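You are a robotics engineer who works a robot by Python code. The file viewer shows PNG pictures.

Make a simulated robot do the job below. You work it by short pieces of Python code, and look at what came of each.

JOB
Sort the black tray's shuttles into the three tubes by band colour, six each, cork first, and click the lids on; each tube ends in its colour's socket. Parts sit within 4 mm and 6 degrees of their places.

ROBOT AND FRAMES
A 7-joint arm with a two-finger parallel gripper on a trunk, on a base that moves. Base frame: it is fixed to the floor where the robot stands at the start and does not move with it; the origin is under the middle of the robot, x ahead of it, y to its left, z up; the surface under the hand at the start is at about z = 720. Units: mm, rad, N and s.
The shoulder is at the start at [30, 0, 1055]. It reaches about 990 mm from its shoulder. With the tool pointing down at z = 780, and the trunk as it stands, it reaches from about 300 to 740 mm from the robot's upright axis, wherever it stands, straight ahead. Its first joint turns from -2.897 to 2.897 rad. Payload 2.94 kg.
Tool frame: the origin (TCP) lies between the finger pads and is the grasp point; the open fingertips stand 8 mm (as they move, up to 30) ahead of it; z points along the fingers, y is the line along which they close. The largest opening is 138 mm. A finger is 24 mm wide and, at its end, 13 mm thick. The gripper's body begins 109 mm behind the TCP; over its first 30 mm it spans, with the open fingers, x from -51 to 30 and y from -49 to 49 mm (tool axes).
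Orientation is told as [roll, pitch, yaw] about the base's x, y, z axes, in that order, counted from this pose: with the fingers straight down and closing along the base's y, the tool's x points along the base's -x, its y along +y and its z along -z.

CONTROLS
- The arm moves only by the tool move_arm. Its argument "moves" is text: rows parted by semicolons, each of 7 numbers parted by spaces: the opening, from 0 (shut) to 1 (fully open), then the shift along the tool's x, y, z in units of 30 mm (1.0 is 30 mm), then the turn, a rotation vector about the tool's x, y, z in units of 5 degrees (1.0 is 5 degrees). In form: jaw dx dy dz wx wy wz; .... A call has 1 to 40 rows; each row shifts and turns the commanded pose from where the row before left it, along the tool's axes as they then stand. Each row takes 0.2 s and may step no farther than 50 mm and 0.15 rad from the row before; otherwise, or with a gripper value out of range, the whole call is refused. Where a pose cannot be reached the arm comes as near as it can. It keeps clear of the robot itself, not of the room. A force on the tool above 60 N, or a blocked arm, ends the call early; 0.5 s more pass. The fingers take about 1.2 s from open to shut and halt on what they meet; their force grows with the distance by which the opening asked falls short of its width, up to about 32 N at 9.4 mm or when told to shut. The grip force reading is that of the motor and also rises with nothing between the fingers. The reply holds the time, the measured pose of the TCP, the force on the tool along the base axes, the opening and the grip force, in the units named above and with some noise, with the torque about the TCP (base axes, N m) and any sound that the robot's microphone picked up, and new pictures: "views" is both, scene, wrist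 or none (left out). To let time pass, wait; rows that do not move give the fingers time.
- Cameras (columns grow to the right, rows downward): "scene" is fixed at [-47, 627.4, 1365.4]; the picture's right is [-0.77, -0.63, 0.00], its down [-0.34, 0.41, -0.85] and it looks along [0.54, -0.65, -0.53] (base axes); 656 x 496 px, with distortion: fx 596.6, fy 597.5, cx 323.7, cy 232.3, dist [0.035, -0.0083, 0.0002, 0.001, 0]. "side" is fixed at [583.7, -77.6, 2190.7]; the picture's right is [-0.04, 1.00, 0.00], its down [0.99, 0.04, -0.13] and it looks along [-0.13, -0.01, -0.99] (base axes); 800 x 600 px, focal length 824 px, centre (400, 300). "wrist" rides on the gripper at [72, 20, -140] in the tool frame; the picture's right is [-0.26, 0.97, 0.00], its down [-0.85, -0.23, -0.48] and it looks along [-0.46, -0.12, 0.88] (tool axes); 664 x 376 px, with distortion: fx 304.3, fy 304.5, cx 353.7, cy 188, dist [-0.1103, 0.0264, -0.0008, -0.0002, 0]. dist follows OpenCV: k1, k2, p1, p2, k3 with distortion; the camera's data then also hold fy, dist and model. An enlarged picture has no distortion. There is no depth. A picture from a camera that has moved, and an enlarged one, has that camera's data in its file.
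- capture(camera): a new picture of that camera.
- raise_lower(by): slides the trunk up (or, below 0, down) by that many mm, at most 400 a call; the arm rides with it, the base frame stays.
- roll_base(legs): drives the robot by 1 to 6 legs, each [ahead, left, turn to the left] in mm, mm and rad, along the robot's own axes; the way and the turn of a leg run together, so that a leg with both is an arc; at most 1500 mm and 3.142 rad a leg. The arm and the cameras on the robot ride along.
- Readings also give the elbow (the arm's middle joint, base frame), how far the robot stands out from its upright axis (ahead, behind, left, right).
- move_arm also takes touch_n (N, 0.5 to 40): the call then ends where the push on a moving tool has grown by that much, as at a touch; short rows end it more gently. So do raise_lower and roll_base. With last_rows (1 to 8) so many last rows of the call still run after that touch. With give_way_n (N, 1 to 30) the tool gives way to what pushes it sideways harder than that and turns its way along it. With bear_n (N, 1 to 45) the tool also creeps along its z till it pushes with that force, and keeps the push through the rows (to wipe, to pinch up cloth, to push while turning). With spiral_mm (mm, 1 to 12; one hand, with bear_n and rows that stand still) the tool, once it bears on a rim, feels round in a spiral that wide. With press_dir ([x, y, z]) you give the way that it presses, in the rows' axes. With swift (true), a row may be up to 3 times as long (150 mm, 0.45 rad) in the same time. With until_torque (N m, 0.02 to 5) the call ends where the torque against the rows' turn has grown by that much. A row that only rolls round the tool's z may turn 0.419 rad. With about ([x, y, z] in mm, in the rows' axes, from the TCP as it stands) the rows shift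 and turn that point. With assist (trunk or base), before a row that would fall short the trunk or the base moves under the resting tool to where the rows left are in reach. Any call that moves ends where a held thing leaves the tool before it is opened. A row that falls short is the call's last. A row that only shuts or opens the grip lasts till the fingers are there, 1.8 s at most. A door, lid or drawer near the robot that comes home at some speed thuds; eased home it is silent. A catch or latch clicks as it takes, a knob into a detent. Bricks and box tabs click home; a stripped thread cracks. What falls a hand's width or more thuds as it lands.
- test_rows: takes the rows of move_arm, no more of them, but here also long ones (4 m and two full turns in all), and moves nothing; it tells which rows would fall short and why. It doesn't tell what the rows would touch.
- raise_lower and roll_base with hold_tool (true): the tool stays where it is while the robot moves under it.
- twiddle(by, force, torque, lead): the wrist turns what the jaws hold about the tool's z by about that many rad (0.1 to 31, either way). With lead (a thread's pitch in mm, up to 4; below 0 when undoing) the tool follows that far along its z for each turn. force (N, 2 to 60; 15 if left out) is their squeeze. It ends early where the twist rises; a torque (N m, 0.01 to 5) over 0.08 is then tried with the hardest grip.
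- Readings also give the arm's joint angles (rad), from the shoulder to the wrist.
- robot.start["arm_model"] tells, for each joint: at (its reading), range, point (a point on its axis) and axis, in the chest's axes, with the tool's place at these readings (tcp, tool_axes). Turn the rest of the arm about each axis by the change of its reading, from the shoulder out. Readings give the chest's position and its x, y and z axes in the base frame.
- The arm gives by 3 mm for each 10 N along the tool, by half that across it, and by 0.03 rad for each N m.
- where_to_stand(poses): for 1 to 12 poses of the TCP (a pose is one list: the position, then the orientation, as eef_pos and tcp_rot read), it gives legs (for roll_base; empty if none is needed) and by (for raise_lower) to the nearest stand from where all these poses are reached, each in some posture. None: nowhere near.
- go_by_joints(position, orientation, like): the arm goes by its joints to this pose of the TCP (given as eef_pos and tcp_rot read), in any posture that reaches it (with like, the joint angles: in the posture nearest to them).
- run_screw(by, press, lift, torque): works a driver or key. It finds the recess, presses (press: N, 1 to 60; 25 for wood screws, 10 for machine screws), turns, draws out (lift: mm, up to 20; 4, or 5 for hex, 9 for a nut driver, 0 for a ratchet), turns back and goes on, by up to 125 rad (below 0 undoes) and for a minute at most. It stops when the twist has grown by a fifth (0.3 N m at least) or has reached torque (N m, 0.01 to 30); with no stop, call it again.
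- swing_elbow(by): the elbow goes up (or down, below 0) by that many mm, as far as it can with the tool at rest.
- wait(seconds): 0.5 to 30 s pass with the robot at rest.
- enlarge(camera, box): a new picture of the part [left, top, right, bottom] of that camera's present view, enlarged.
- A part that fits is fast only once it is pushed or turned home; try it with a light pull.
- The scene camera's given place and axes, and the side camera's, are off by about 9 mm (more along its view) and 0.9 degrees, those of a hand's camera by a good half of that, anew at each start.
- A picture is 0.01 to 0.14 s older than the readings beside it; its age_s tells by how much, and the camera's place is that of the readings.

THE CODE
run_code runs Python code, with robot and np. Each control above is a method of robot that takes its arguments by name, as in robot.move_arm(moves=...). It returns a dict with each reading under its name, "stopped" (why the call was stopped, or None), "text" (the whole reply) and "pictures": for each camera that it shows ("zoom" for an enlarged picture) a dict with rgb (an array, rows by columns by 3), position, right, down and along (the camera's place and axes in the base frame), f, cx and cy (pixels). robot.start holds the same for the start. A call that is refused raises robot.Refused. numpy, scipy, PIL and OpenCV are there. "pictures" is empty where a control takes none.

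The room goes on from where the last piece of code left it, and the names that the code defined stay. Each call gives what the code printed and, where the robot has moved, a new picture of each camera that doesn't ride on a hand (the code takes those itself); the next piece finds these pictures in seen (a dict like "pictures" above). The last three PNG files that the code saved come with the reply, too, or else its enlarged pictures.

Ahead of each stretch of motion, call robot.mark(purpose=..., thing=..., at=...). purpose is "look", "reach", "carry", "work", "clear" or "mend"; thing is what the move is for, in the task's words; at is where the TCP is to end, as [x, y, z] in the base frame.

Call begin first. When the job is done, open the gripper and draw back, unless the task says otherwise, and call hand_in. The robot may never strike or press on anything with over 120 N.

Request:
begin()

```text
The code runs in /workdir/runs/start0.
time: 0.0
eef_pos: [417.0, -116.2, 1088.6]
tcp_rot: [0.001, -0.001, 0.001]
wrist_force: [-0.1, -0.6, 0.0]
ft_torque: [0.02, -0.01, 0.03]
gripper_width: 138.1
finger_force: 0.0
joint angles: [0.267, 0.061, -0.026, 1.756, 0.002, 1.325, -0.295]
elbow: [85.8, -17.3, 1410.2]
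trunk travel left (down, up): [-275.0, 179.0]
robot x, y, heading: [-5.7, -1.2, 0.001]
stands out: [467.0, 283.0, 283.0, 283.0]
chest position: [0.6, 0.0, 1054.6]
chest axes: [[1.0, 0.0, 0.0], [0.0, 1.0, 0.0], [0.0, 0.0, 1.0]]
at 0 s; pictures: scene, side
```

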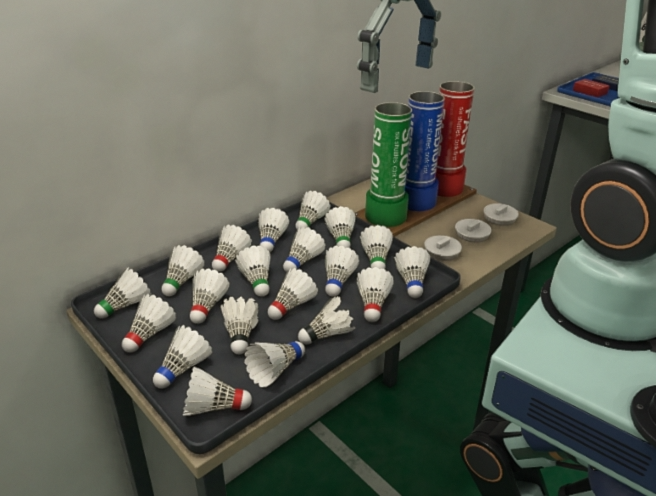

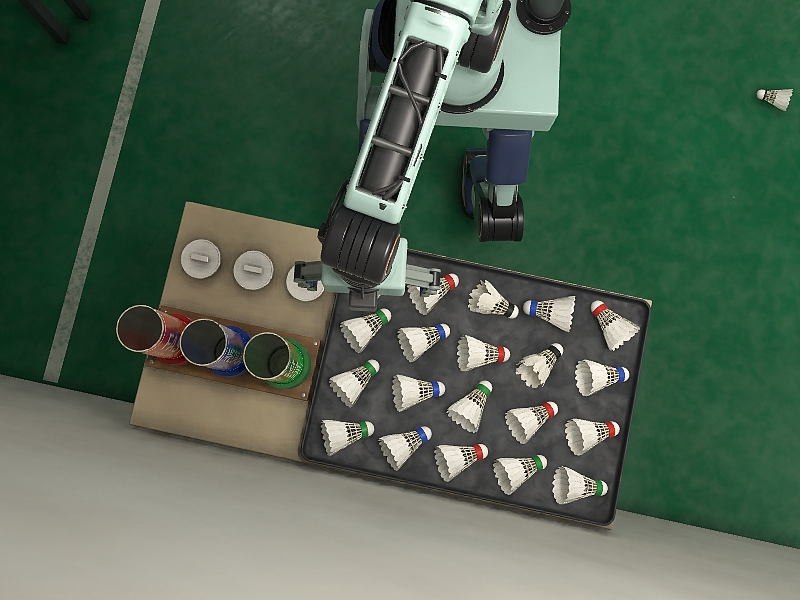

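```python
import json
print(robot.start.keys())
for k,v in robot.start.items():
    if k not in ('pictures',): print(k, v)
for k,v in robot.start['pictures'].items():
    print(k, {a:(b.shape if a=='rgb' else b) for a,b in v.items()})
from PIL import Image
z1=robot.enlarge(camera='side', box=[290,230,670,540])
z2=robot.enlarge(camera='side', box=[100,190,340,430])
z3=robot.enlarge(camera='scene', box=[340,60,560,280])
for z in (z1,z2,z3): print({a:(b.shape if a=='rgb' else b) for a,b in z['pictures']['zoom'].items()})
```

```text
dict_keys(['stopped', 'text', 'time', 'eef_pos', 'tcp_rot', 'wrist_force', 'ft_torque', 'gripper_width', 'finger_force', 'joint angles', 'elbow', 'trunk travel left (down, up)', 'robot x, y, heading', 'stands out', 'chest position', 'chest axes', 'pictures', 'arm_model'])
stopped None
text time: 0.0
eef_pos: [417.0, -116.2, 1088.6]
tcp_rot: [0.001, -0.001, 0.001]
wrist_force: [-0.1, -0.6, 0.0]
ft_torque: [0.02, -0.01, 0.03]
gripper_width: 138.1
finger_force: 0.0
joint angles: [0.267, 0.061, -0.026, 1.756, 0.002, 1.325, -0.295]
elbow: [85.8, -17.3, 1410.2]
trunk travel left (down, up): [-275.0, 179.0]
robot x, y, heading: [-5.7, -1.2, 0.001]
stands out: [467.0, 283.0, 283.0, 283.0]
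chest position: [0.6, 0.0, 1054.6]
chest axes: [[1.0, 0.0, 0.0], [0.0, 1.0, 0.0], [0.0, 0.0, 1.0]]
time 0.0
eef_pos [417.0, -116.2, 1088.6]
tcp_rot [0.001, -0.001, 0.001]
wrist_force [-0.1, -0.6, 0.0]
ft_torque [0.02, -0.01, 0.03]
gripper_width 138.1
finger_force 0.0
joint angles [0.267, 0.061, -0.026, 1.756, 0.002, 1.325, -0.295]
elbow [85.8, -17.3, 1410.2]
trunk travel left (down, up) [-275.0, 179.0]
robot x, y, heading [-5.7, -1.2, 0.001]
stands out [467.0, 283.0, 283.0, 283.0]
chest position [0.6, 0.0, 1054.6]
chest axes [[1.0, 0.0, 0.0], [0.0, 1.0, 0.0], [0.0, 0.0, 1.0]]
arm_model {'at': [0.26773, 0.06039, -0.02653, 1.75615, 0.00157, 1.32505, -0.29461], 'range': [[-2.86234, 2.86234], [-1.46608, 2.05949], [-2.56563, 2.56563], [0.03491, 2.56563], [-2.86234, 2.86234], [-2.00713, 2.00713], [-3.00197, 3.00197]], 'point': [[30.0, 0.0, -140.0], [30.0, 0.0, 0.0], [36.3, -1.7, 107.8], [83.6, -15.7, 357.3], [195.6, -49.6, 363.2], [416.5, -116.6, 305.3], [416.5, -116.6, 235.3]], 'axis': [[0.0, 0.0, -1.0], [0.2645, 0.9644, 0.0], [0.0582, -0.016, 0.9982], [0.29, 0.957, -0.0016], [0.9282, -0.2816, -0.2433], [0.2903, 0.9569, 0.0], [-0.0001, 0.0, -1.0]], 'slides': [False, False, False, False, False, False, False], 'tcp': [416.5, -116.6, 33.3], 'tool_axes': [[-1.0, -0.0001, 0.0001], [-0.0001, 1.0, 0.0], [-0.0001, 0.0, -1.0]]}
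scene {'position': array([ -47. ,  627.4, 1365.4]), 'right': array([-0.774 , -0.6332,  0.    ]), 'down': array([-0.3384,  0.4136, -0.8452]), 'along': array([ 0.5352, -0.6542, -0.5344]), 'f': 596.6, 'cx': 323.7, 'cy': 232.3, 'fy': 597.5, 'dist': array([ 0.035 , -0.0083,  0.0002,  0.001 ,  0.    ]), 'model': 'radial', 'age_s': 0.082, 'rgb': (496, 656, 3)}
wrist {'position': array([ 342.2,  -96.4, 1227.6]), 'right': array([ 2.624e-01,  9.650e-01, -8.000e-04]), 'down': array([ 0.8478, -0.2301,  0.4778]), 'along': array([ 0.4607, -0.1261, -0.8785]), 'f': 304.3, 'cx': 353.7, 'cy': 188.0, 'fy': 304.5, 'dist': array([-0.1103,  0.0264, -0.0008, -0.0002,  0.    ]), 'model': 'radial', 'age_s': 0.089, 'rgb': (376, 664, 3)}
side {'position': array([ 583.7,  -77.6, 2190.7]), 'right': array([-0.045,  0.999,  0.   ]), 'down': array([ 0.9906,  0.0446, -0.129 ]), 'along': array([-0.1289, -0.0058, -0.9916]), 'f': 824.2, 'cx': 400.0, 'cy': 300.0, 'age_s': 0.073, 'rgb': (600, 800, 3)}
{'position': array([ 583.7,  -77.6, 2190.7]), 'right': array([-0.045,  0.999,  0.   ]), 'down': array([ 0.9906,  0.0446, -0.129 ]), 'along': array([-0.1289, -0.0058, -0.9916]), 'f': 1595.3, 'cx': 245.2, 'cy': 135.5, 'age_s': 0.073, 'rgb': (600, 800, 3)}
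{'position': array([ 583.7,  -77.6, 2190.7]), 'right': array([-0.045,  0.999,  0.   ]), 'down': array([ 0.9906,  0.0446, -0.129 ]), 'along': array([-0.1289, -0.0058, -0.9916]), 'f': 2060.6, 'cx': 850.0, 'cy': 275.0, 'age_s': 0.073, 'rgb': (600, 800, 3)}
{'position': array([ -47. ,  627.4, 1365.4]), 'right': array([-0.774 , -0.6332,  0.    ]), 'down': array([-0.3384,  0.4136, -0.8452]), 'along': array([ 0.5352, -0.6542, -0.5344]), 'f': 1365.5, 'cx': 40.7, 'cy': 392.5, 'age_s': 0.082, 'rgb': (502, 656, 3)}
at 0 s; pictures: 002_zoom.png, 003_zoom.png, 004_zoom.png
```

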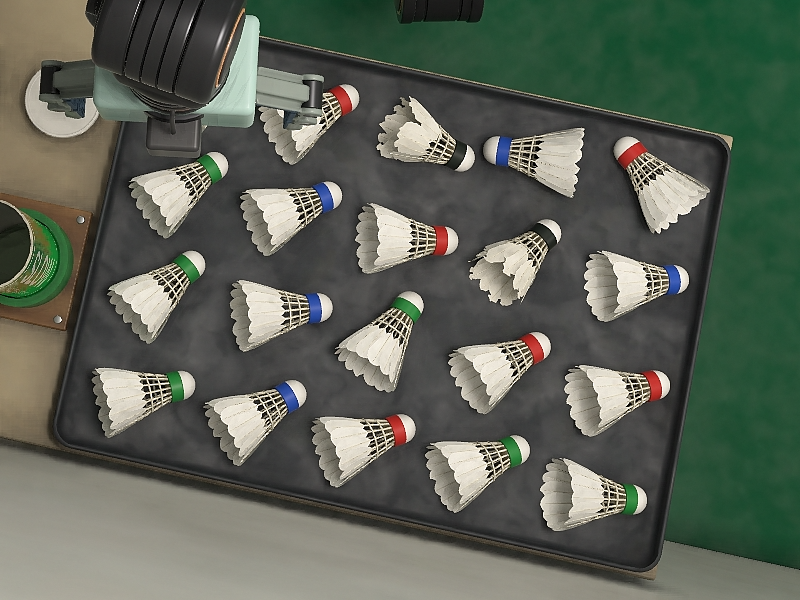

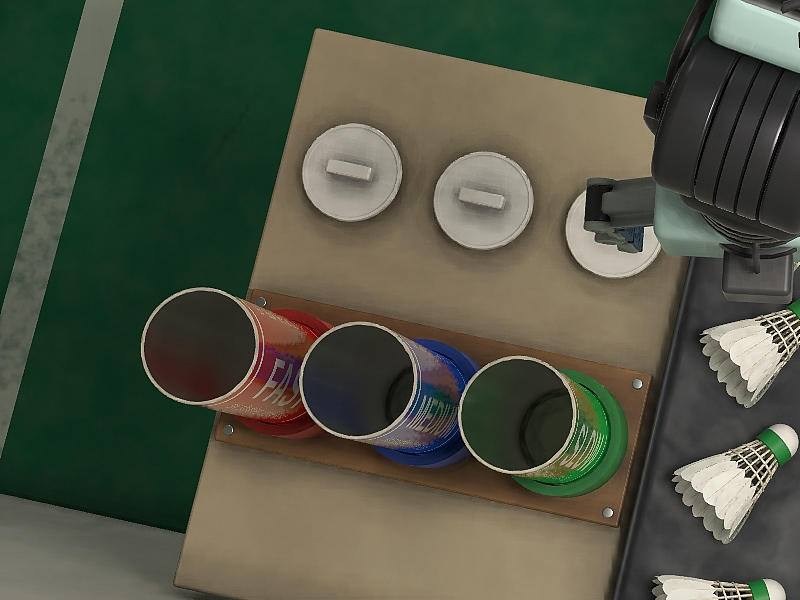

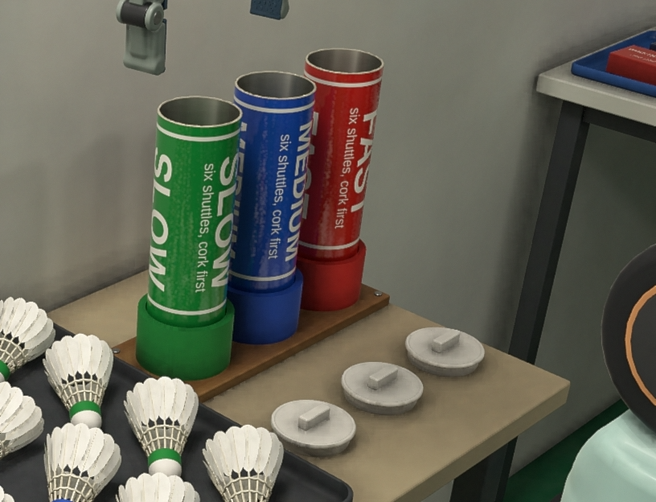

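```python
import cv2
P0=robot.start['pictures']
w=robot.capture(camera='wrist')['pictures']['wrist']
Image.fromarray(w['rgb']).resize((1328,752),Image.LANCZOS).save('w0.png')
z4=robot.enlarge(camera='scene', box=[60,170,480,460])['pictures']['zoom']
Image.fromarray(z4['rgb']).resize((1312,int(z4['rgb'].shape[0]*2)),Image.LANCZOS).save('s0.png')
z5=robot.enlarge(camera='scene', box=[415,190,530,275])['pictures']['zoom']
Image.fromarray(z5['rgb']).resize((1312,int(z5['rgb'].shape[0]*2)),Image.LANCZOS).save('s1.png')
```

```text
at 0 s; pictures: w0.png, s0.png, s1.png
```

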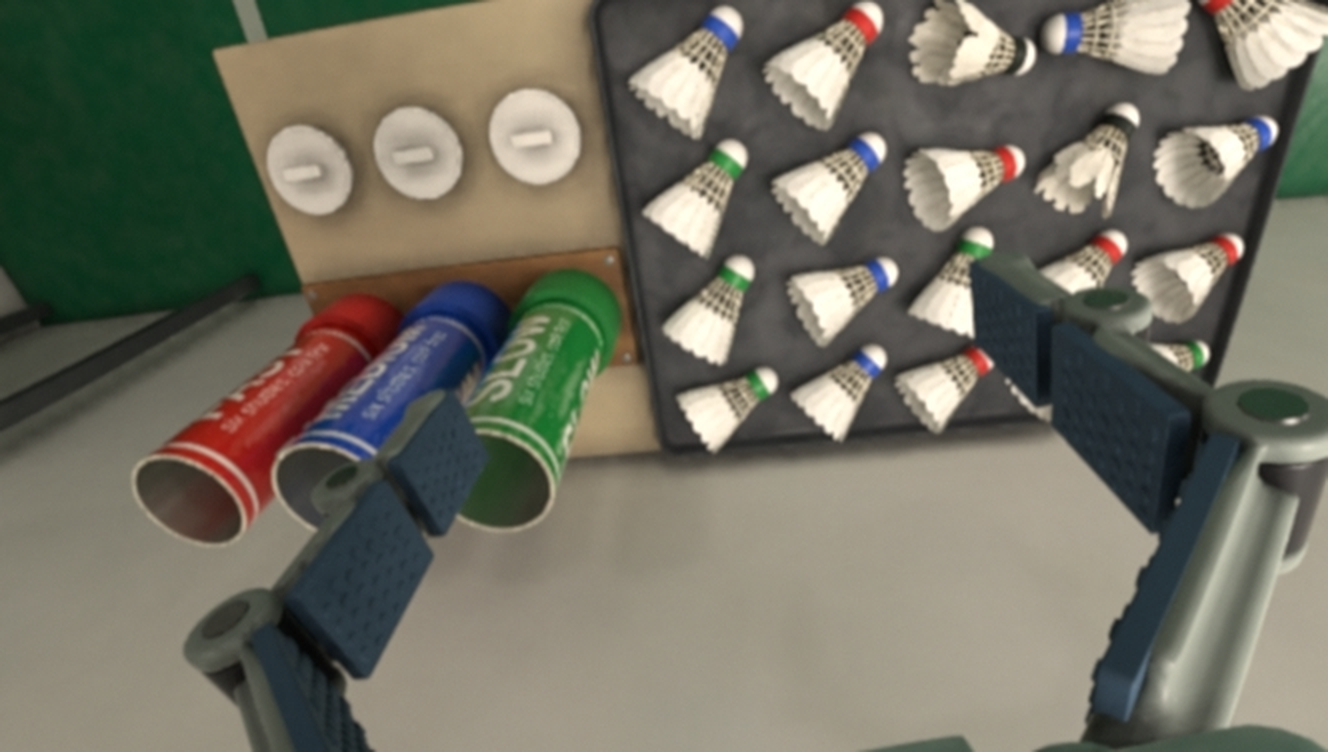

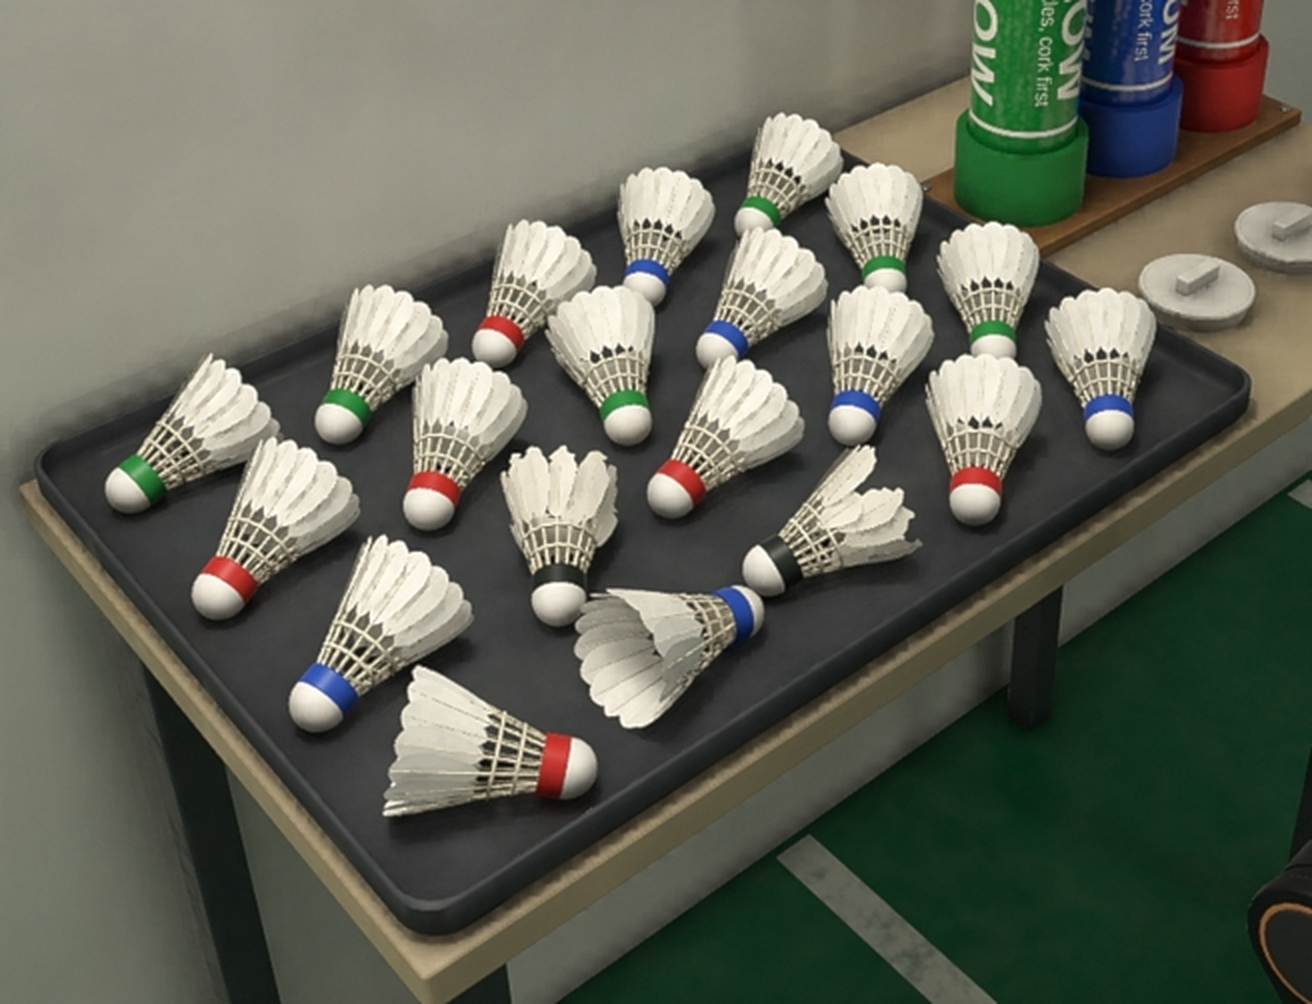

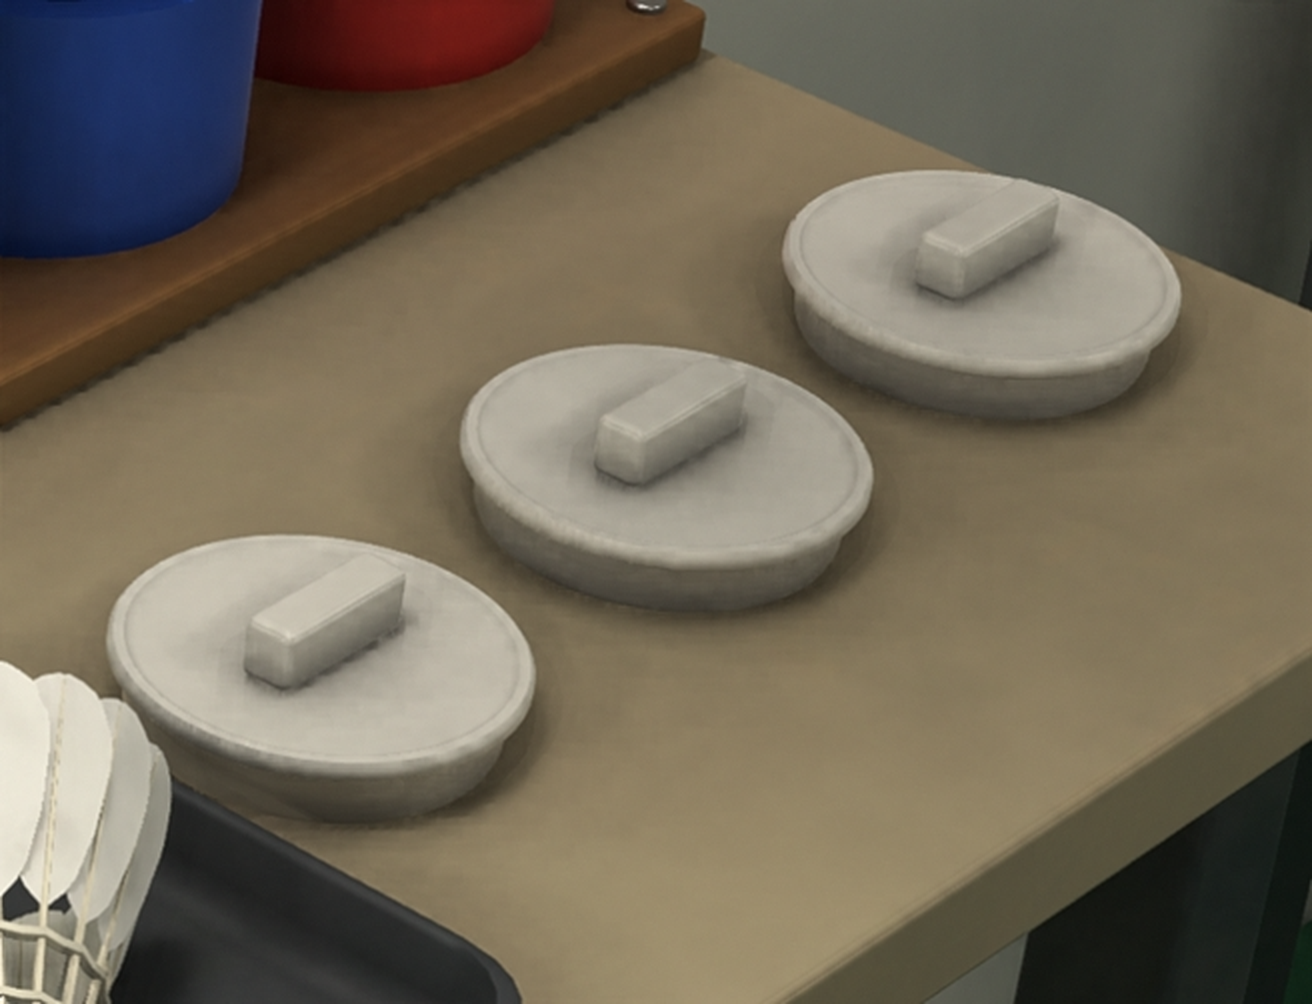

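```python
from scipy.spatial.transform import Rotation as Rot
from scipy.optimize import least_squares
import time
np.set_printoptions(precision=2,suppress=True,linewidth=160)
def camR(c): return np.array([c['right'],c['down'],c['along']],float)
def zoom(cam,box):
    return robot.enlarge(camera=cam, box=[int(b) for b in box])['pictures']['zoom']
zz=zoom('side',[320,280,450,378]); print({a:(b.shape if a=='rgb' else b) for a,b in zz.items()})
Image.fromarray(zz['rgb']).save('a.png')
zz=zoom('scene',[170,350,275,430]); print({a:(b.shape if a=='rgb' else b) for a,b in zz.items()})
Image.fromarray(zz['rgb']).save('b.png')
zz=zoom('scene',[345,0,450,100]); print({a:(b.shape if a=='rgb' else b) for a,b in zz.items()})
Image.fromarray(zz['rgb']).save('c.png')
```

```text
{'position': array([ 583.7,  -77.6, 2190.7]), 'right': array([-0.04,  1.  ,  0.  ]), 'down': array([ 0.99,  0.04, -0.13]), 'along': array([-0.13, -0.01, -0.99]), 'f': 5046.4, 'cx': 491.8, 'cy': 122.4, 'age_s': 0.073, 'rgb': (600, 800, 3)}
{'position': array([ -47. ,  627.4, 1365.4]), 'right': array([-0.77, -0.63,  0.  ]), 'down': array([-0.34,  0.41, -0.85]), 'along': array([ 0.54, -0.65, -0.53]), 'f': 3738.8, 'cx': 960.3, 'cy': -732.2, 'age_s': 0.082, 'rgb': (502, 656, 3)}
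{'position': array([ -47. ,  627.4, 1365.4]), 'right': array([-0.77, -0.63,  0.  ]), 'down': array([-0.34,  0.41, -0.85]), 'along': array([ 0.54, -0.65, -0.53]), 'f': 3020.3, 'cx': -43.9, 'cy': 1168.2, 'age_s': 0.082, 'rgb': (502, 656, 3)}
at 0 s; pictures: a.png, b.png, c.png
```

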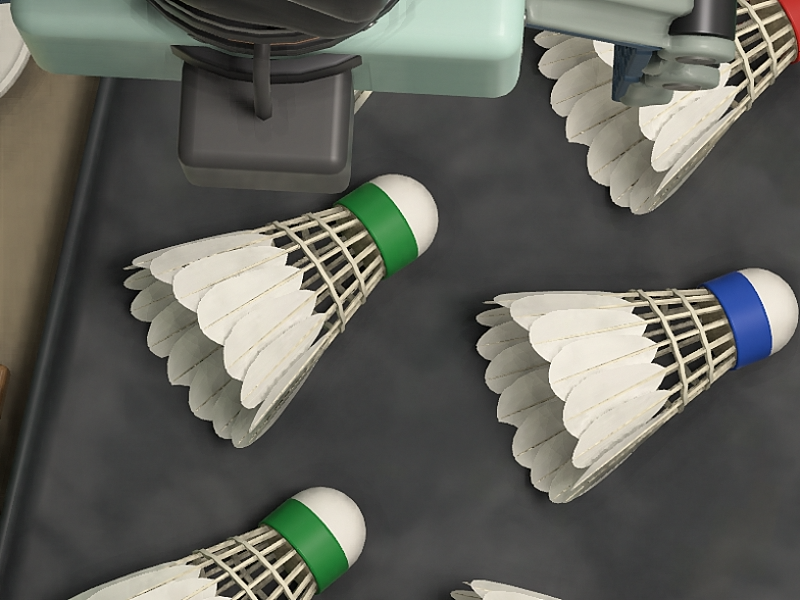

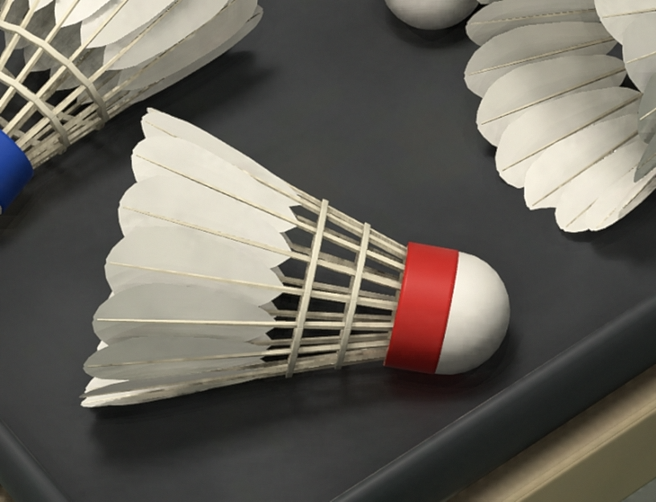

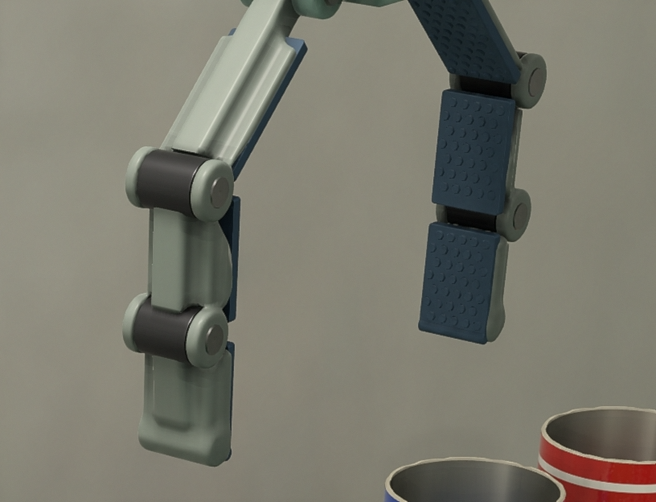

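```python
def mosaic(cam, box, S=5, tile=(130,96), step=(118,86)):
    base=P0[cam]; f=base['f']*S
    l,t,r,b=box
    W=int((r-l)*S); H=int((b-t)*S)
    cx=(base['cx']-l)*S; cy=(base['cy']-t)*S
    out=np.zeros((H,W,3),np.float32); wt=np.zeros((H,W),np.float32)
    Hh,Ww=base['rgb'].shape[:2]
    if cam=='scene': tile=(118,90); step=(100,76)
    ys=list(range(t,max(t+1,b-tile[1]+step[1]),step[1])); xs=list(range(l,max(l+1,r-tile[0]+step[0]),step[0]))
    for y in ys:
        for x in xs:
            x=min(x,Ww-tile[0]); y=min(y,Hh-tile[1])
            z=zoom(cam,[x,y,x+tile[0],y+tile[1]])
            s=f/z['f']
            # pixel centres at +0.5
            M=np.array([[s,0,cx-s*z['cx']+0.5*s-0.5],[0,s,cy-s*z['cy']+0.5*s-0.5]])
            im=cv2.warpAffine(z['rgb'].astype(np.float32),M,(W,H),flags=cv2.INTER_LINEAR)
            h,w=z['rgb'].shape[:2]
            m=np.minimum.outer(np.minimum(np.arange(h),np.arange(h)[::-1]),np.minimum(np.arange(w),np.arange(w)[::-1])).astype(np.float32)
            m=np.clip(m-2,0,30)
            m=cv2.warpAffine(m,M,(W,H))
            out+=im*m[...,None]; wt+=m
    out=(out/np.maximum(wt,1e-6)[...,None]).clip(0,255).astype(np.uint8)
    return dict(rgb=out,f=f,cx=cx,cy=cy,position=base['position'],right=base['right'],down=base['down'],along=base['along'],cam=cam)
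t0=time.time()
MS=mosaic('side',[100,190,670,545])
MC=mosaic('scene',[55,0,570,490])
print(time.time()-t0, MS['rgb'].shape, MC['rgb'].shape)
Image.fromarray(MS['rgb']).resize((1425,887),Image.LANCZOS).save('a.png')
Image.fromarray(MC['rgb']).resize((1287,1225),Image.LANCZOS).save('b.png')
```

```text
83.0221209526062 (1775, 2850, 3) (2450, 2575, 3)
at 0 s; pictures: a.png, b.png
```

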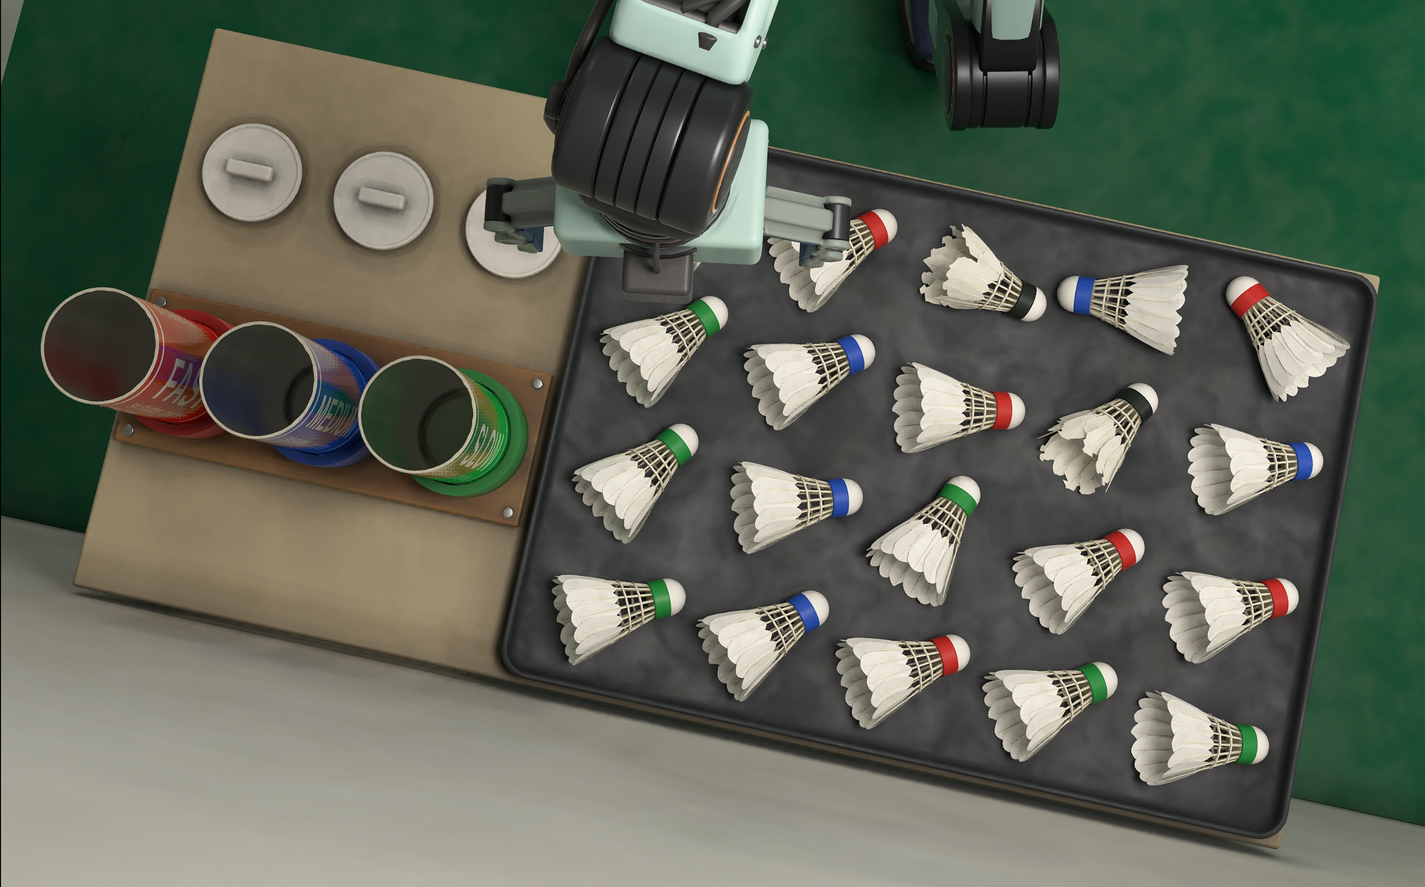

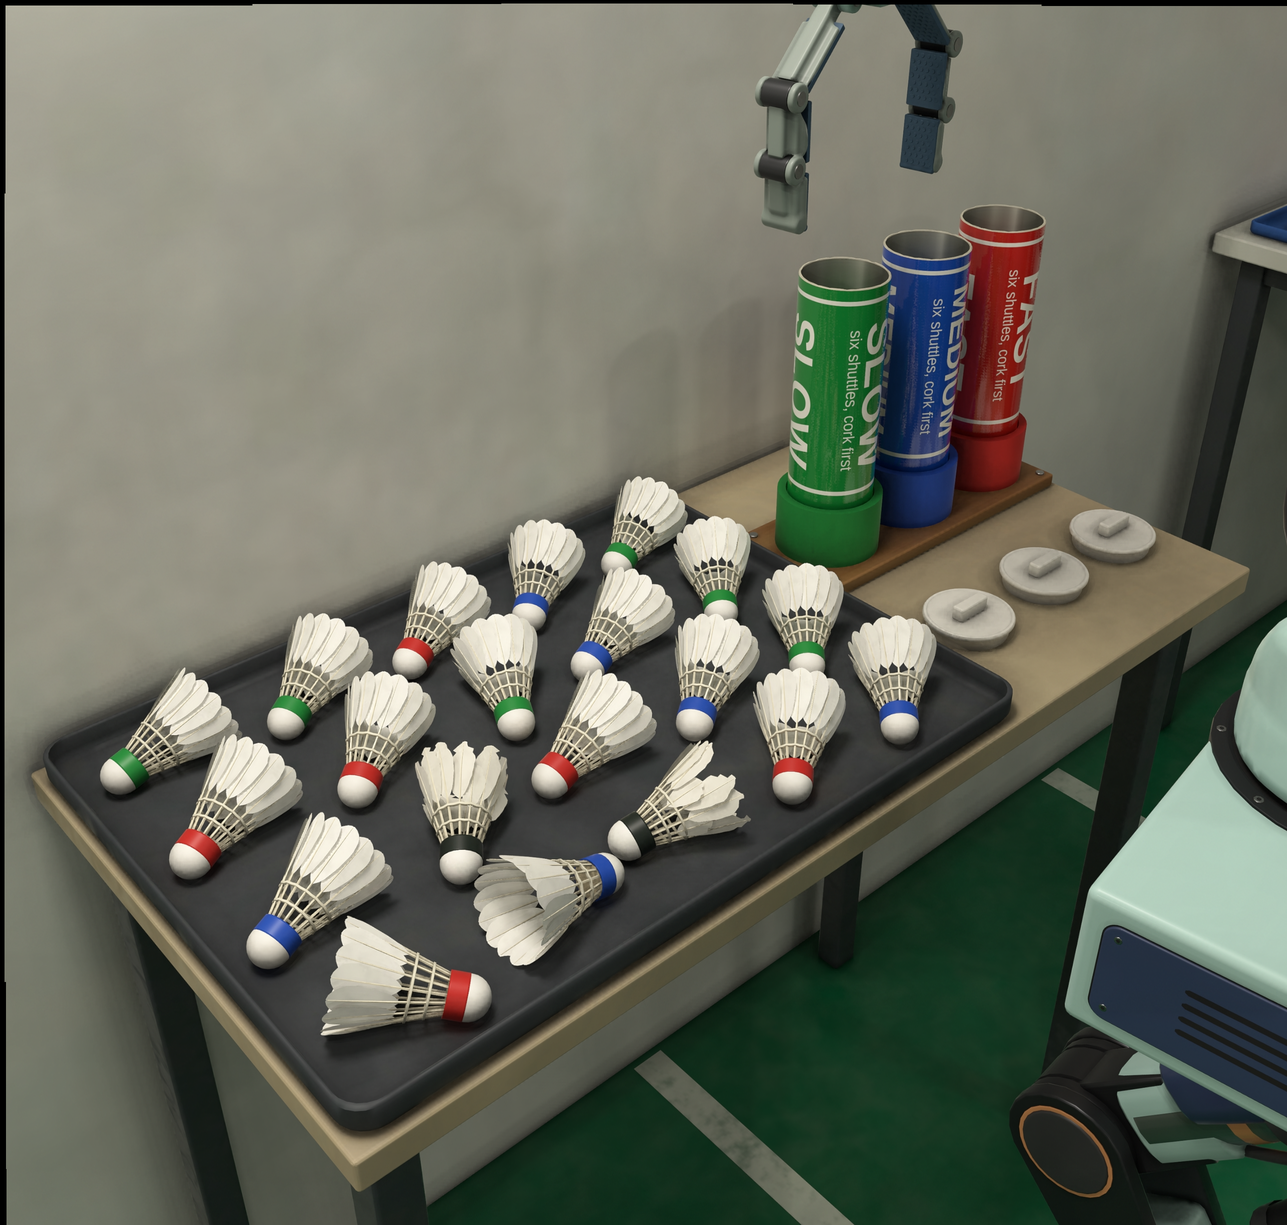

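```python
from scipy import ndimage as ndi
CORR={'side':np.zeros(6),'scene':np.zeros(6),'wrist':np.zeros(6)}
def orth(R):
    u,s,vt=np.linalg.svd(R); return u@vt
def campose(c,corr=None):
    corr=CORR if corr is None else corr
    R=orth(camR(c)); k=corr[c['cam']]
    p=np.array(c['position'],float)+R.T@k[:3]
    R=Rot.from_rotvec(k[3:]).as_matrix()@R
    return R,p
def proj(c,X,corr=None):
    R,p=campose(c,corr); Y=(np.asarray(X,float)-p)@R.T
    x=Y[...,0]/Y[...,2]; y=Y[...,1]/Y[...,2]
    if 'dist' in c and c['dist'] is not None:
        k1,k2,p1,p2,k3=c['dist']; r2=x*x+y*y; g=1+k1*r2+k2*r2*r2+k3*r2**3
        x,y=x*g+2*p1*x*y+p2*(r2+2*x*x), y*g+p1*(r2+2*y*y)+2*p2*x*y
    return np.stack([c['f']*x+c['cx']-0.5,c.get('fy',c['f'])*y+c['cy']-0.5],-1)
def ray(c,uv,corr=None):
    R,p=campose(c,corr); uv=np.asarray(uv,float)
    x=(uv[...,0]+0.5-c['cx'])/c['f']; y=(uv[...,1]+0.5-c['cy'])/c.get('fy',c['f'])
    if 'dist' in c and c['dist'] is not None:
        k1,k2,p1,p2,k3=c['dist']; x0,y0=x.copy(),y.copy()
        for _ in range(30):
            r2=x*x+y*y; g=1+k1*r2+k2*r2*r2+k3*r2**3
            x,y=(x0-2*p1*x*y-p2*(r2+2*x*x))/g,(y0-p1*(r2+2*y*y)-2*p2*x*y)/g
    d=np.stack([x,y,np.ones_like(x)],-1)@R
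    return p,d/np.linalg.norm(d,axis=-1,keepdims=True)
def onz(c,uv,z,corr=None):
    p,d=ray(c,uv,corr); return p+d*((z-p[2])/d[...,2])[...,None]
def tri(obs,corr=None):
    A=np.zeros((3,3)); b=np.zeros(3); L=[]
    for c,uv in obs:
        p,d=ray(c,uv,corr); M=np.eye(3)-np.outer(d,d); A+=M; b+=M@p; L.append((M,p))
    X=np.linalg.solve(A,b); return X,[float(np.linalg.norm(M@(X-p))) for M,p in L]
w['cam']='wrist'
# hand-read pixels (half-size mosaics): side band centre, side skirt centre, scene band, 
SH={ 'B1':('blue',None,None,(899,709)),
 'R1':('red',(875,231),(800,275),(793,768)),
 'K1':('black',(1024,302),(943,263),(636,832)),
 'B2':('blue',(1083,294),(1180,310),(604,874)),
 'R2':('red',(1247,298),(1310,372),(459,995)),
 'G1':('green',(706,318),(628,370),(807,650)),
 'B3':('blue',(852,354),(765,388),(696,708)),
 'R3':('red',(1003,411),(912,406),(558,769)),
 'K2':('black',(1135,404),(1072,468),(461,845)),
 'B4':('blue',(1303,461),(1208,470),(279,934)),
 'G2':('green',(677,445),(602,506),(720,598)),
 'B5':('blue',(840,498),(745,507),(594,654)),
 'G3':('green',(959,497),(905,578),(513,706)),
 'R4':('red',(1122,550),(1038,597),(361,773)),
 'R5':('red',(1278,597),(1183,617),(198,846)),
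 'G4':('green',(661,598),(567,618),(621,553)),
 'B6':('blue',(806,611),(722,660),(531,602)),
 'R6':('red',(947,655),(856,683),(414,650)),
 'G5':('green',(1095,683),(1005,717),(291,707)),
 'G6':('green',(1249,745),(1150,738),(130,766))}
for k,(col,a,b,c) in SH.items():
    if a is None: continue
    X,e=tri([(MS,np.array(a)*2.),(MC,np.array(c)*2.)]); print(k,X,np.array(e))
for nm,a,c in [('green',(417,415),(845,274)),('blue',(260,380),(927,246)),('red',(99,347),(1003,219)),('lid r',(252,172),(1112,533)),('lid m',(383,201),(1044,572)),('corner',(217,30),(1249,571)),('corner2',(1380,277),(360,1170)),('corner3',(1279,847),(33,772)),('screw',(161,301),(1040,473)),('screw',(508,513),(753,535))]:
    X,e=tri([(MS,np.array(a)*2.),(MC,np.array(c)*2.)]); print(nm,X,np.array(e))
```

```text
R1 [362.75   1.61 753.01] [1.23 1.23]
K1 [406.54 107.81 747.43] [0.31 0.31]
B2 [398.18 148.48 747.47] [1.41 1.41]
R2 [396.84 265.62 745.91] [0.27 0.27]
G1 [ 430.77 -113.81  752.71] [2.5 2.5]
B3 [450.92 -10.64 751.58] [2. 2.]
R3 [483.92  94.96 748.4 ] [0.56 0.56]
K2 [475.9  187.06 752.73] [0.45 0.45]
B4 [507.87 302.76 749.17] [3.11 3.11]
G2 [ 520.83 -129.33  752.29] [3.03 3.03]
B5 [550.38 -15.89 749.07] [0.55 0.55]
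G3 [547.16  67.54 752.89] [2.12 2.12]
R4 [576.69 179.82 750.85] [0.5 0.5]
R5 [603.12 287.25 749.18] [2.06 2.06]
G4 [ 626.07 -135.6   748.57] [2.43 2.43]
B6 [629.83 -35.48 750.89] [1.78 1.78]
R6 [654.54  62.07 748.62] [0.55 0.55]
G5 [668.07 163.28 750.15] [0.6 0.6]
G6 [704.09 268.54 746.85] [2.75 2.75]
green [ 520.55 -276.15  965.97] [3.92 3.92]
blue [ 505.15 -370.33  965.31] [5.29 5.29]
red [ 490.68 -467.45  964.93] [6.27 6.27]
lid r [ 342.78 -442.28  734.06] [7.45 7.45]
lid m [ 358.27 -347.57  734.89] [5.92 5.92]
corner [ 237.17 -479.36  720.64] [7.74 7.74]
corner2 [372.18 363.98 722.31] [2.97 2.97]
corner3 [775.82 297.95 722.99] [0.46 0.46]
screw [ 438.72 -499.37  734.57] [7.71 7.71]
screw [ 573.93 -245.38  734.77] [4.27 4.27]
at 0 s; pictures: none, as the robot has not moved
```

```python
def unit(v): v=np.asarray(v,float); return v/np.linalg.norm(v,axis=-1,keepdims=True)
def axis_of(yaw,tilt): # from skirt toward cork
    return np.array([np.cos(yaw)*np.cos(tilt),np.sin(yaw)*np.cos(tilt),-np.sin(tilt)])
def cork_contour(C,a,p,Rc,Rb,b0,b1):
    # returns 3D points, outward helper points, kind
    v=unit(p-C); n=unit(v-a*(v@a)); t=np.cross(a,n)
    P=[];Q=[];K=[]
    th=np.radians(np.linspace(-68,68,9))
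    rad=np.outer(np.cos(th),n)+np.outer(np.sin(th),t)
    P.append(C-a*b0+Rb*rad); Q.append(P[-1]+a); K+=[0]*9
    P.append(C-a*b1+Rb*rad); Q.append(P[-1]-a); K+=[1]*9
    for sg in (1,-1):
        s=np.linspace(b0+2.5,b1-2.5,3)
        P.append(C-np.outer(s,a)+sg*Rb*t); Q.append(P[-1]+sg*t); K+=[2]*3
    u=np.cross(t,v); u=u*np.sign(u@a)
    th=np.radians(np.linspace(-70,70,9)); rad=np.outer(np.cos(th),u)+np.outer(np.sin(th),t)
    P.append(C+Rc*rad); Q.append(P[-1]+rad); K+=[3]*9
    return np.vstack(P),np.vstack(Q),np.array(K)
def chan(c,col):
    key='ch_'+col
    if key not in c:
        im=c['rgb'].astype(np.float32); r,g,b=im[...,0],im[...,1],im[...,2]; s=r+g+b+25
        if col=='red': v=(r-np.maximum(g,b))/s
        elif col=='green': v=(g-np.maximum(r,b))/s
        elif col=='blue': v=(b-np.maximum(r,g))/s
        elif col=='lum': v=(r+g+b)/765
        elif col=='min': v=np.minimum(np.minimum(r,g),b)/255
        elif col=='redl': v=(r-np.maximum(g,b))/255
        elif col=='greenl': v=(g-np.maximum(r,b))/255
        elif col=='bluel': v=(b-np.maximum(r,g))/255
        c[key]=ndi.gaussian_filter(v,0.7)
    return c[key]
def edge_search(img,uv,nr,rng,mode='fall'):
    s=np.arange(-rng,rng+0.01,0.25)
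    pts=uv[:,None,:]+s[None,:,None]*nr[:,None,:]
    v=ndi.map_coordinates(img,[pts[...,1],pts[...,0]],order=1,mode='nearest')
    if mode=='fall': g=-ndi.gaussian_filter1d(v,3,axis=1,order=1)*4
    elif mode=='rise': g=ndi.gaussian_filter1d(v,3,axis=1,order=1)*4
    elif mode=='abs': g=np.abs(ndi.gaussian_filter1d(v,3,axis=1,order=1)*4)
    else: g=-ndi.gaussian_filter1d(v,6,axis=1,order=2,mode='nearest')*60
    i=g.argmax(1); ok=(i>1)&(i<len(s)-2)
    H,W=img.shape; ok&=(uv[:,0]>3)&(uv[:,0]<W-4)&(uv[:,1]>3)&(uv[:,1]<H-4)
    return uv+s[i][:,None]*nr, g[np.arange(len(i)),i], ok
def normals_seq(c,P,Q,K):
    uv=proj(c,P); out=proj(c,Q)-uv; nr=np.zeros_like(uv)
    idx=[np.arange(0,9),np.arange(9,18),np.arange(18,21),np.arange(21,24),np.arange(24,33)]
    for ii in idx:
        tg=np.gradient(uv[ii],axis=0); n=unit(np.stack([tg[:,1],-tg[:,0]],1)); n*=np.sign((n*out[ii]).sum())
        nr[ii]=n
    return uv,nr
names=[k for k in SH if k[0]!='K']
# per-view independent first fit
G=dict(Rc=13.2,Rb=13.4,b0=1.0,b1=12.0,tilt=np.radians(16),z=737.)
ST={}
for k in SH:
    col,a,b,c=SH[k]
    if a is None:
        X=onz(MC,np.array(c)*2.,750); Y=onz(MC,np.array((893,640))*2.,765)
    else:
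        X=onz(MS,np.array(a)*2.,750); Y=onz(MS,np.array(b)*2.,757)
    yaw=np.arctan2(*(X-Y)[1::-1]); ST[k]=np.r_[X[:2]+axis_of(yaw,0.28)[:2]*9,yaw]
    print(k,ST[k][:2],np.degrees(yaw).round())
def measure_cork(c,col,C,a,rng,G=G):
    R,p=campose(c); P,Q,K=cork_contour(C,a,p,G['Rc'],G['Rb'],G['b0'],G['b1']); uv,nr=normals_seq(c,P,Q,K)
    m,g,ok=edge_search(chan(c,col+'l'),uv,nr,rng); ok&=g>0.012
    m2,g2,ok2=edge_search(chan(c,'min'),uv,nr,rng); ok2&=g2>0.02
    m[K==3]=m2[K==3]; ok[K==3]=ok2[K==3]
    return m,nr,ok
def fit_one(c,col,x0,z,rngs=(20,12,6,4),G=G):
    x=np.array(x0,float)
    for rng in rngs:
        m,nr,ok=measure_cork(c,col,np.r_[x[:2],z],axis_of(x[2],G['tilt']),rng,G)
        p=campose(c)[1]
        def f(x):
            P,Q,K=cork_contour(np.r_[x[:2],z],axis_of(x[2],G['tilt']),p,G['Rc'],G['Rb'],G['b0'],G['b1'])
            return ((proj(c,P)-m)*nr).sum(1)[ok]
        r=least_squares(f,x,loss='soft_l1',f_scale=1.0); x=r.x
    return x,m,nr,ok,np.sqrt(np.mean(r.fun**2))
MEAS={}
for c,idx in ((MS,1),(MC,3)):
    for k in names:
        if SH[k][idx] is None: continue
        X=onz(c,np.array(SH[k][idx])*2.,750 if idx==1 else 746); yaw=ST[k][2]
        x0=np.r_[X[:2]+axis_of(yaw,0.28)[:2]*(9 if idx==1 else 1),yaw]
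        x,m,nr,ok,e=fit_one(c,SH[k][0],x0,737,rngs=(24,20,12,6,4)); MEAS[(c['cam'],k)]=(m,nr,ok)
        print(c['cam'],k,x[:2],np.degrees(x[2]).round(1),ok.sum(),round(e,2))
def sheet(c,keys,fn,half=70,sc=2):
    T=[]
    for k in keys:
        if (c['cam'],k) not in MEAS: continue
        m,nr,ok=MEAS[(c['cam'],k)]; u=m.mean(0).astype(int)
        im=cv2.resize(c['rgb'][u[1]-half:u[1]+half,u[0]-half:u[0]+half],None,fx=sc,fy=sc)
        for q,o in zip(m,ok): cv2.circle(im,tuple(((q-u+half+0.5)*sc).astype(int)),2,(255,255,0) if o else (255,0,255),-1)
        T.append(im)
    while len(T)%6: T.append(T[0]*0)
    Image.fromarray(np.vstack([np.hstack(T[i:i+6]) for i in range(0,len(T),6)])).save(fn)
sheet(MS,names,'a.png',55); sheet(MC,names,'b.png',60)
```

```text
B1 [341.   -90.47] 127.0
R1 [356.49   8.22] 124.0
K1 [410.38 115.68] 68.0
B2 [398.38 140.46] -98.0
R2 [390.57 258.87] -140.0
G1 [ 423.25 -108.48] 127.0
B3 [445.66  -3.96] 114.0
R3 [484.45 103.8 ] 90.0
K2 [469.08 193.15] 137.0
B4 [508.65 313.59] 98.0
G2 [ 512.57 -124.92] 132.0
B5 [548.78  -7.74] 98.0
G3 [538.26  70.94] 148.0
R4 [572.59 187.78] 121.0
R5 [602.29 297.14] 104.0
G4 [ 622.07 -128.78] 104.0
B6 [623.96 -29.38] 122.0
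R6 [651.3   69.71] 109.0
G5 [665.21 171.79] 112.0
G6 [705.74 278.74] 88.0
side R1 [356.6    3.93] 121.6 33 0.64
side B2 [398.26 146.25] -98.5 33 0.63
side R2 [393.45 266.03] -141.8 33 0.57
side G1 [ 424.62 -113.68] 127.6 33 0.75
side B3 [447.16  -8.51] 114.6 33 0.72
side R3 [483.3   98.57] 91.8 33 0.64
side B4 [509.11 308.49] 98.0 33 0.92
side G2 [ 516.05 -130.28] 133.3 33 0.65
side B5 [549.08 -13.32] 98.6 33 0.68
side G3 [543.88  69.1 ] 146.2 33 0.76
side R4 [575.32 184.61] 118.8 33 0.73
side R5 [604.69 292.38] 103.3 33 0.76
side G4 [ 624.15 -134.09] 104.7 33 0.61
side B6 [628.   -33.82] 121.2 33 0.63
side R6 [653.91  65.11] 108.5 33 0.61
side G5 [667.98 167.77] 111.5 33 0.84
side G6 [706.51 272.95] 87.2 33 0.94
scene B1 [344.02 -97.03] 128.6 33 1.1
scene R1 [364.9    0.04] 122.3 33 1.08
scene B2 [404.9 140.7] -98.8 33 1.14
scene R2 [398.78 258.88] -139.6 33 0.57
scene G1 [ 433.51 -114.94] 128.9 24 0.74
scene B3 [454.86 -11.33] 115.1 33 0.88
scene R3 [490.04  94.49] 90.8 33 0.92
scene B4 [513.39 302.88] 97.2 33 0.81
scene G2 [ 524.   -130.41] 134.0 25 1.05
scene B5 [556.12 -15.17] 98.1 29 0.73
scene G3 [549.9   65.93] 147.2 33 0.87
scene R4 [580.3  180.73] 118.5 33 0.95
scene R5 [608.78 287.82] 102.5 33 0.8
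scene G4 [ 631.51 -133.14] 105.2 29 0.86
scene B6 [634.51 -34.38] 121.8 26 0.76
scene R6 [659.61  63.26] 108.5 31 0.82
scene G5 [672.82 164.87] 110.7 33 0.86
scene G6 [710.68 269.47] 86.0 33 0.77
at 0 s; pictures: a.png, b.png
```

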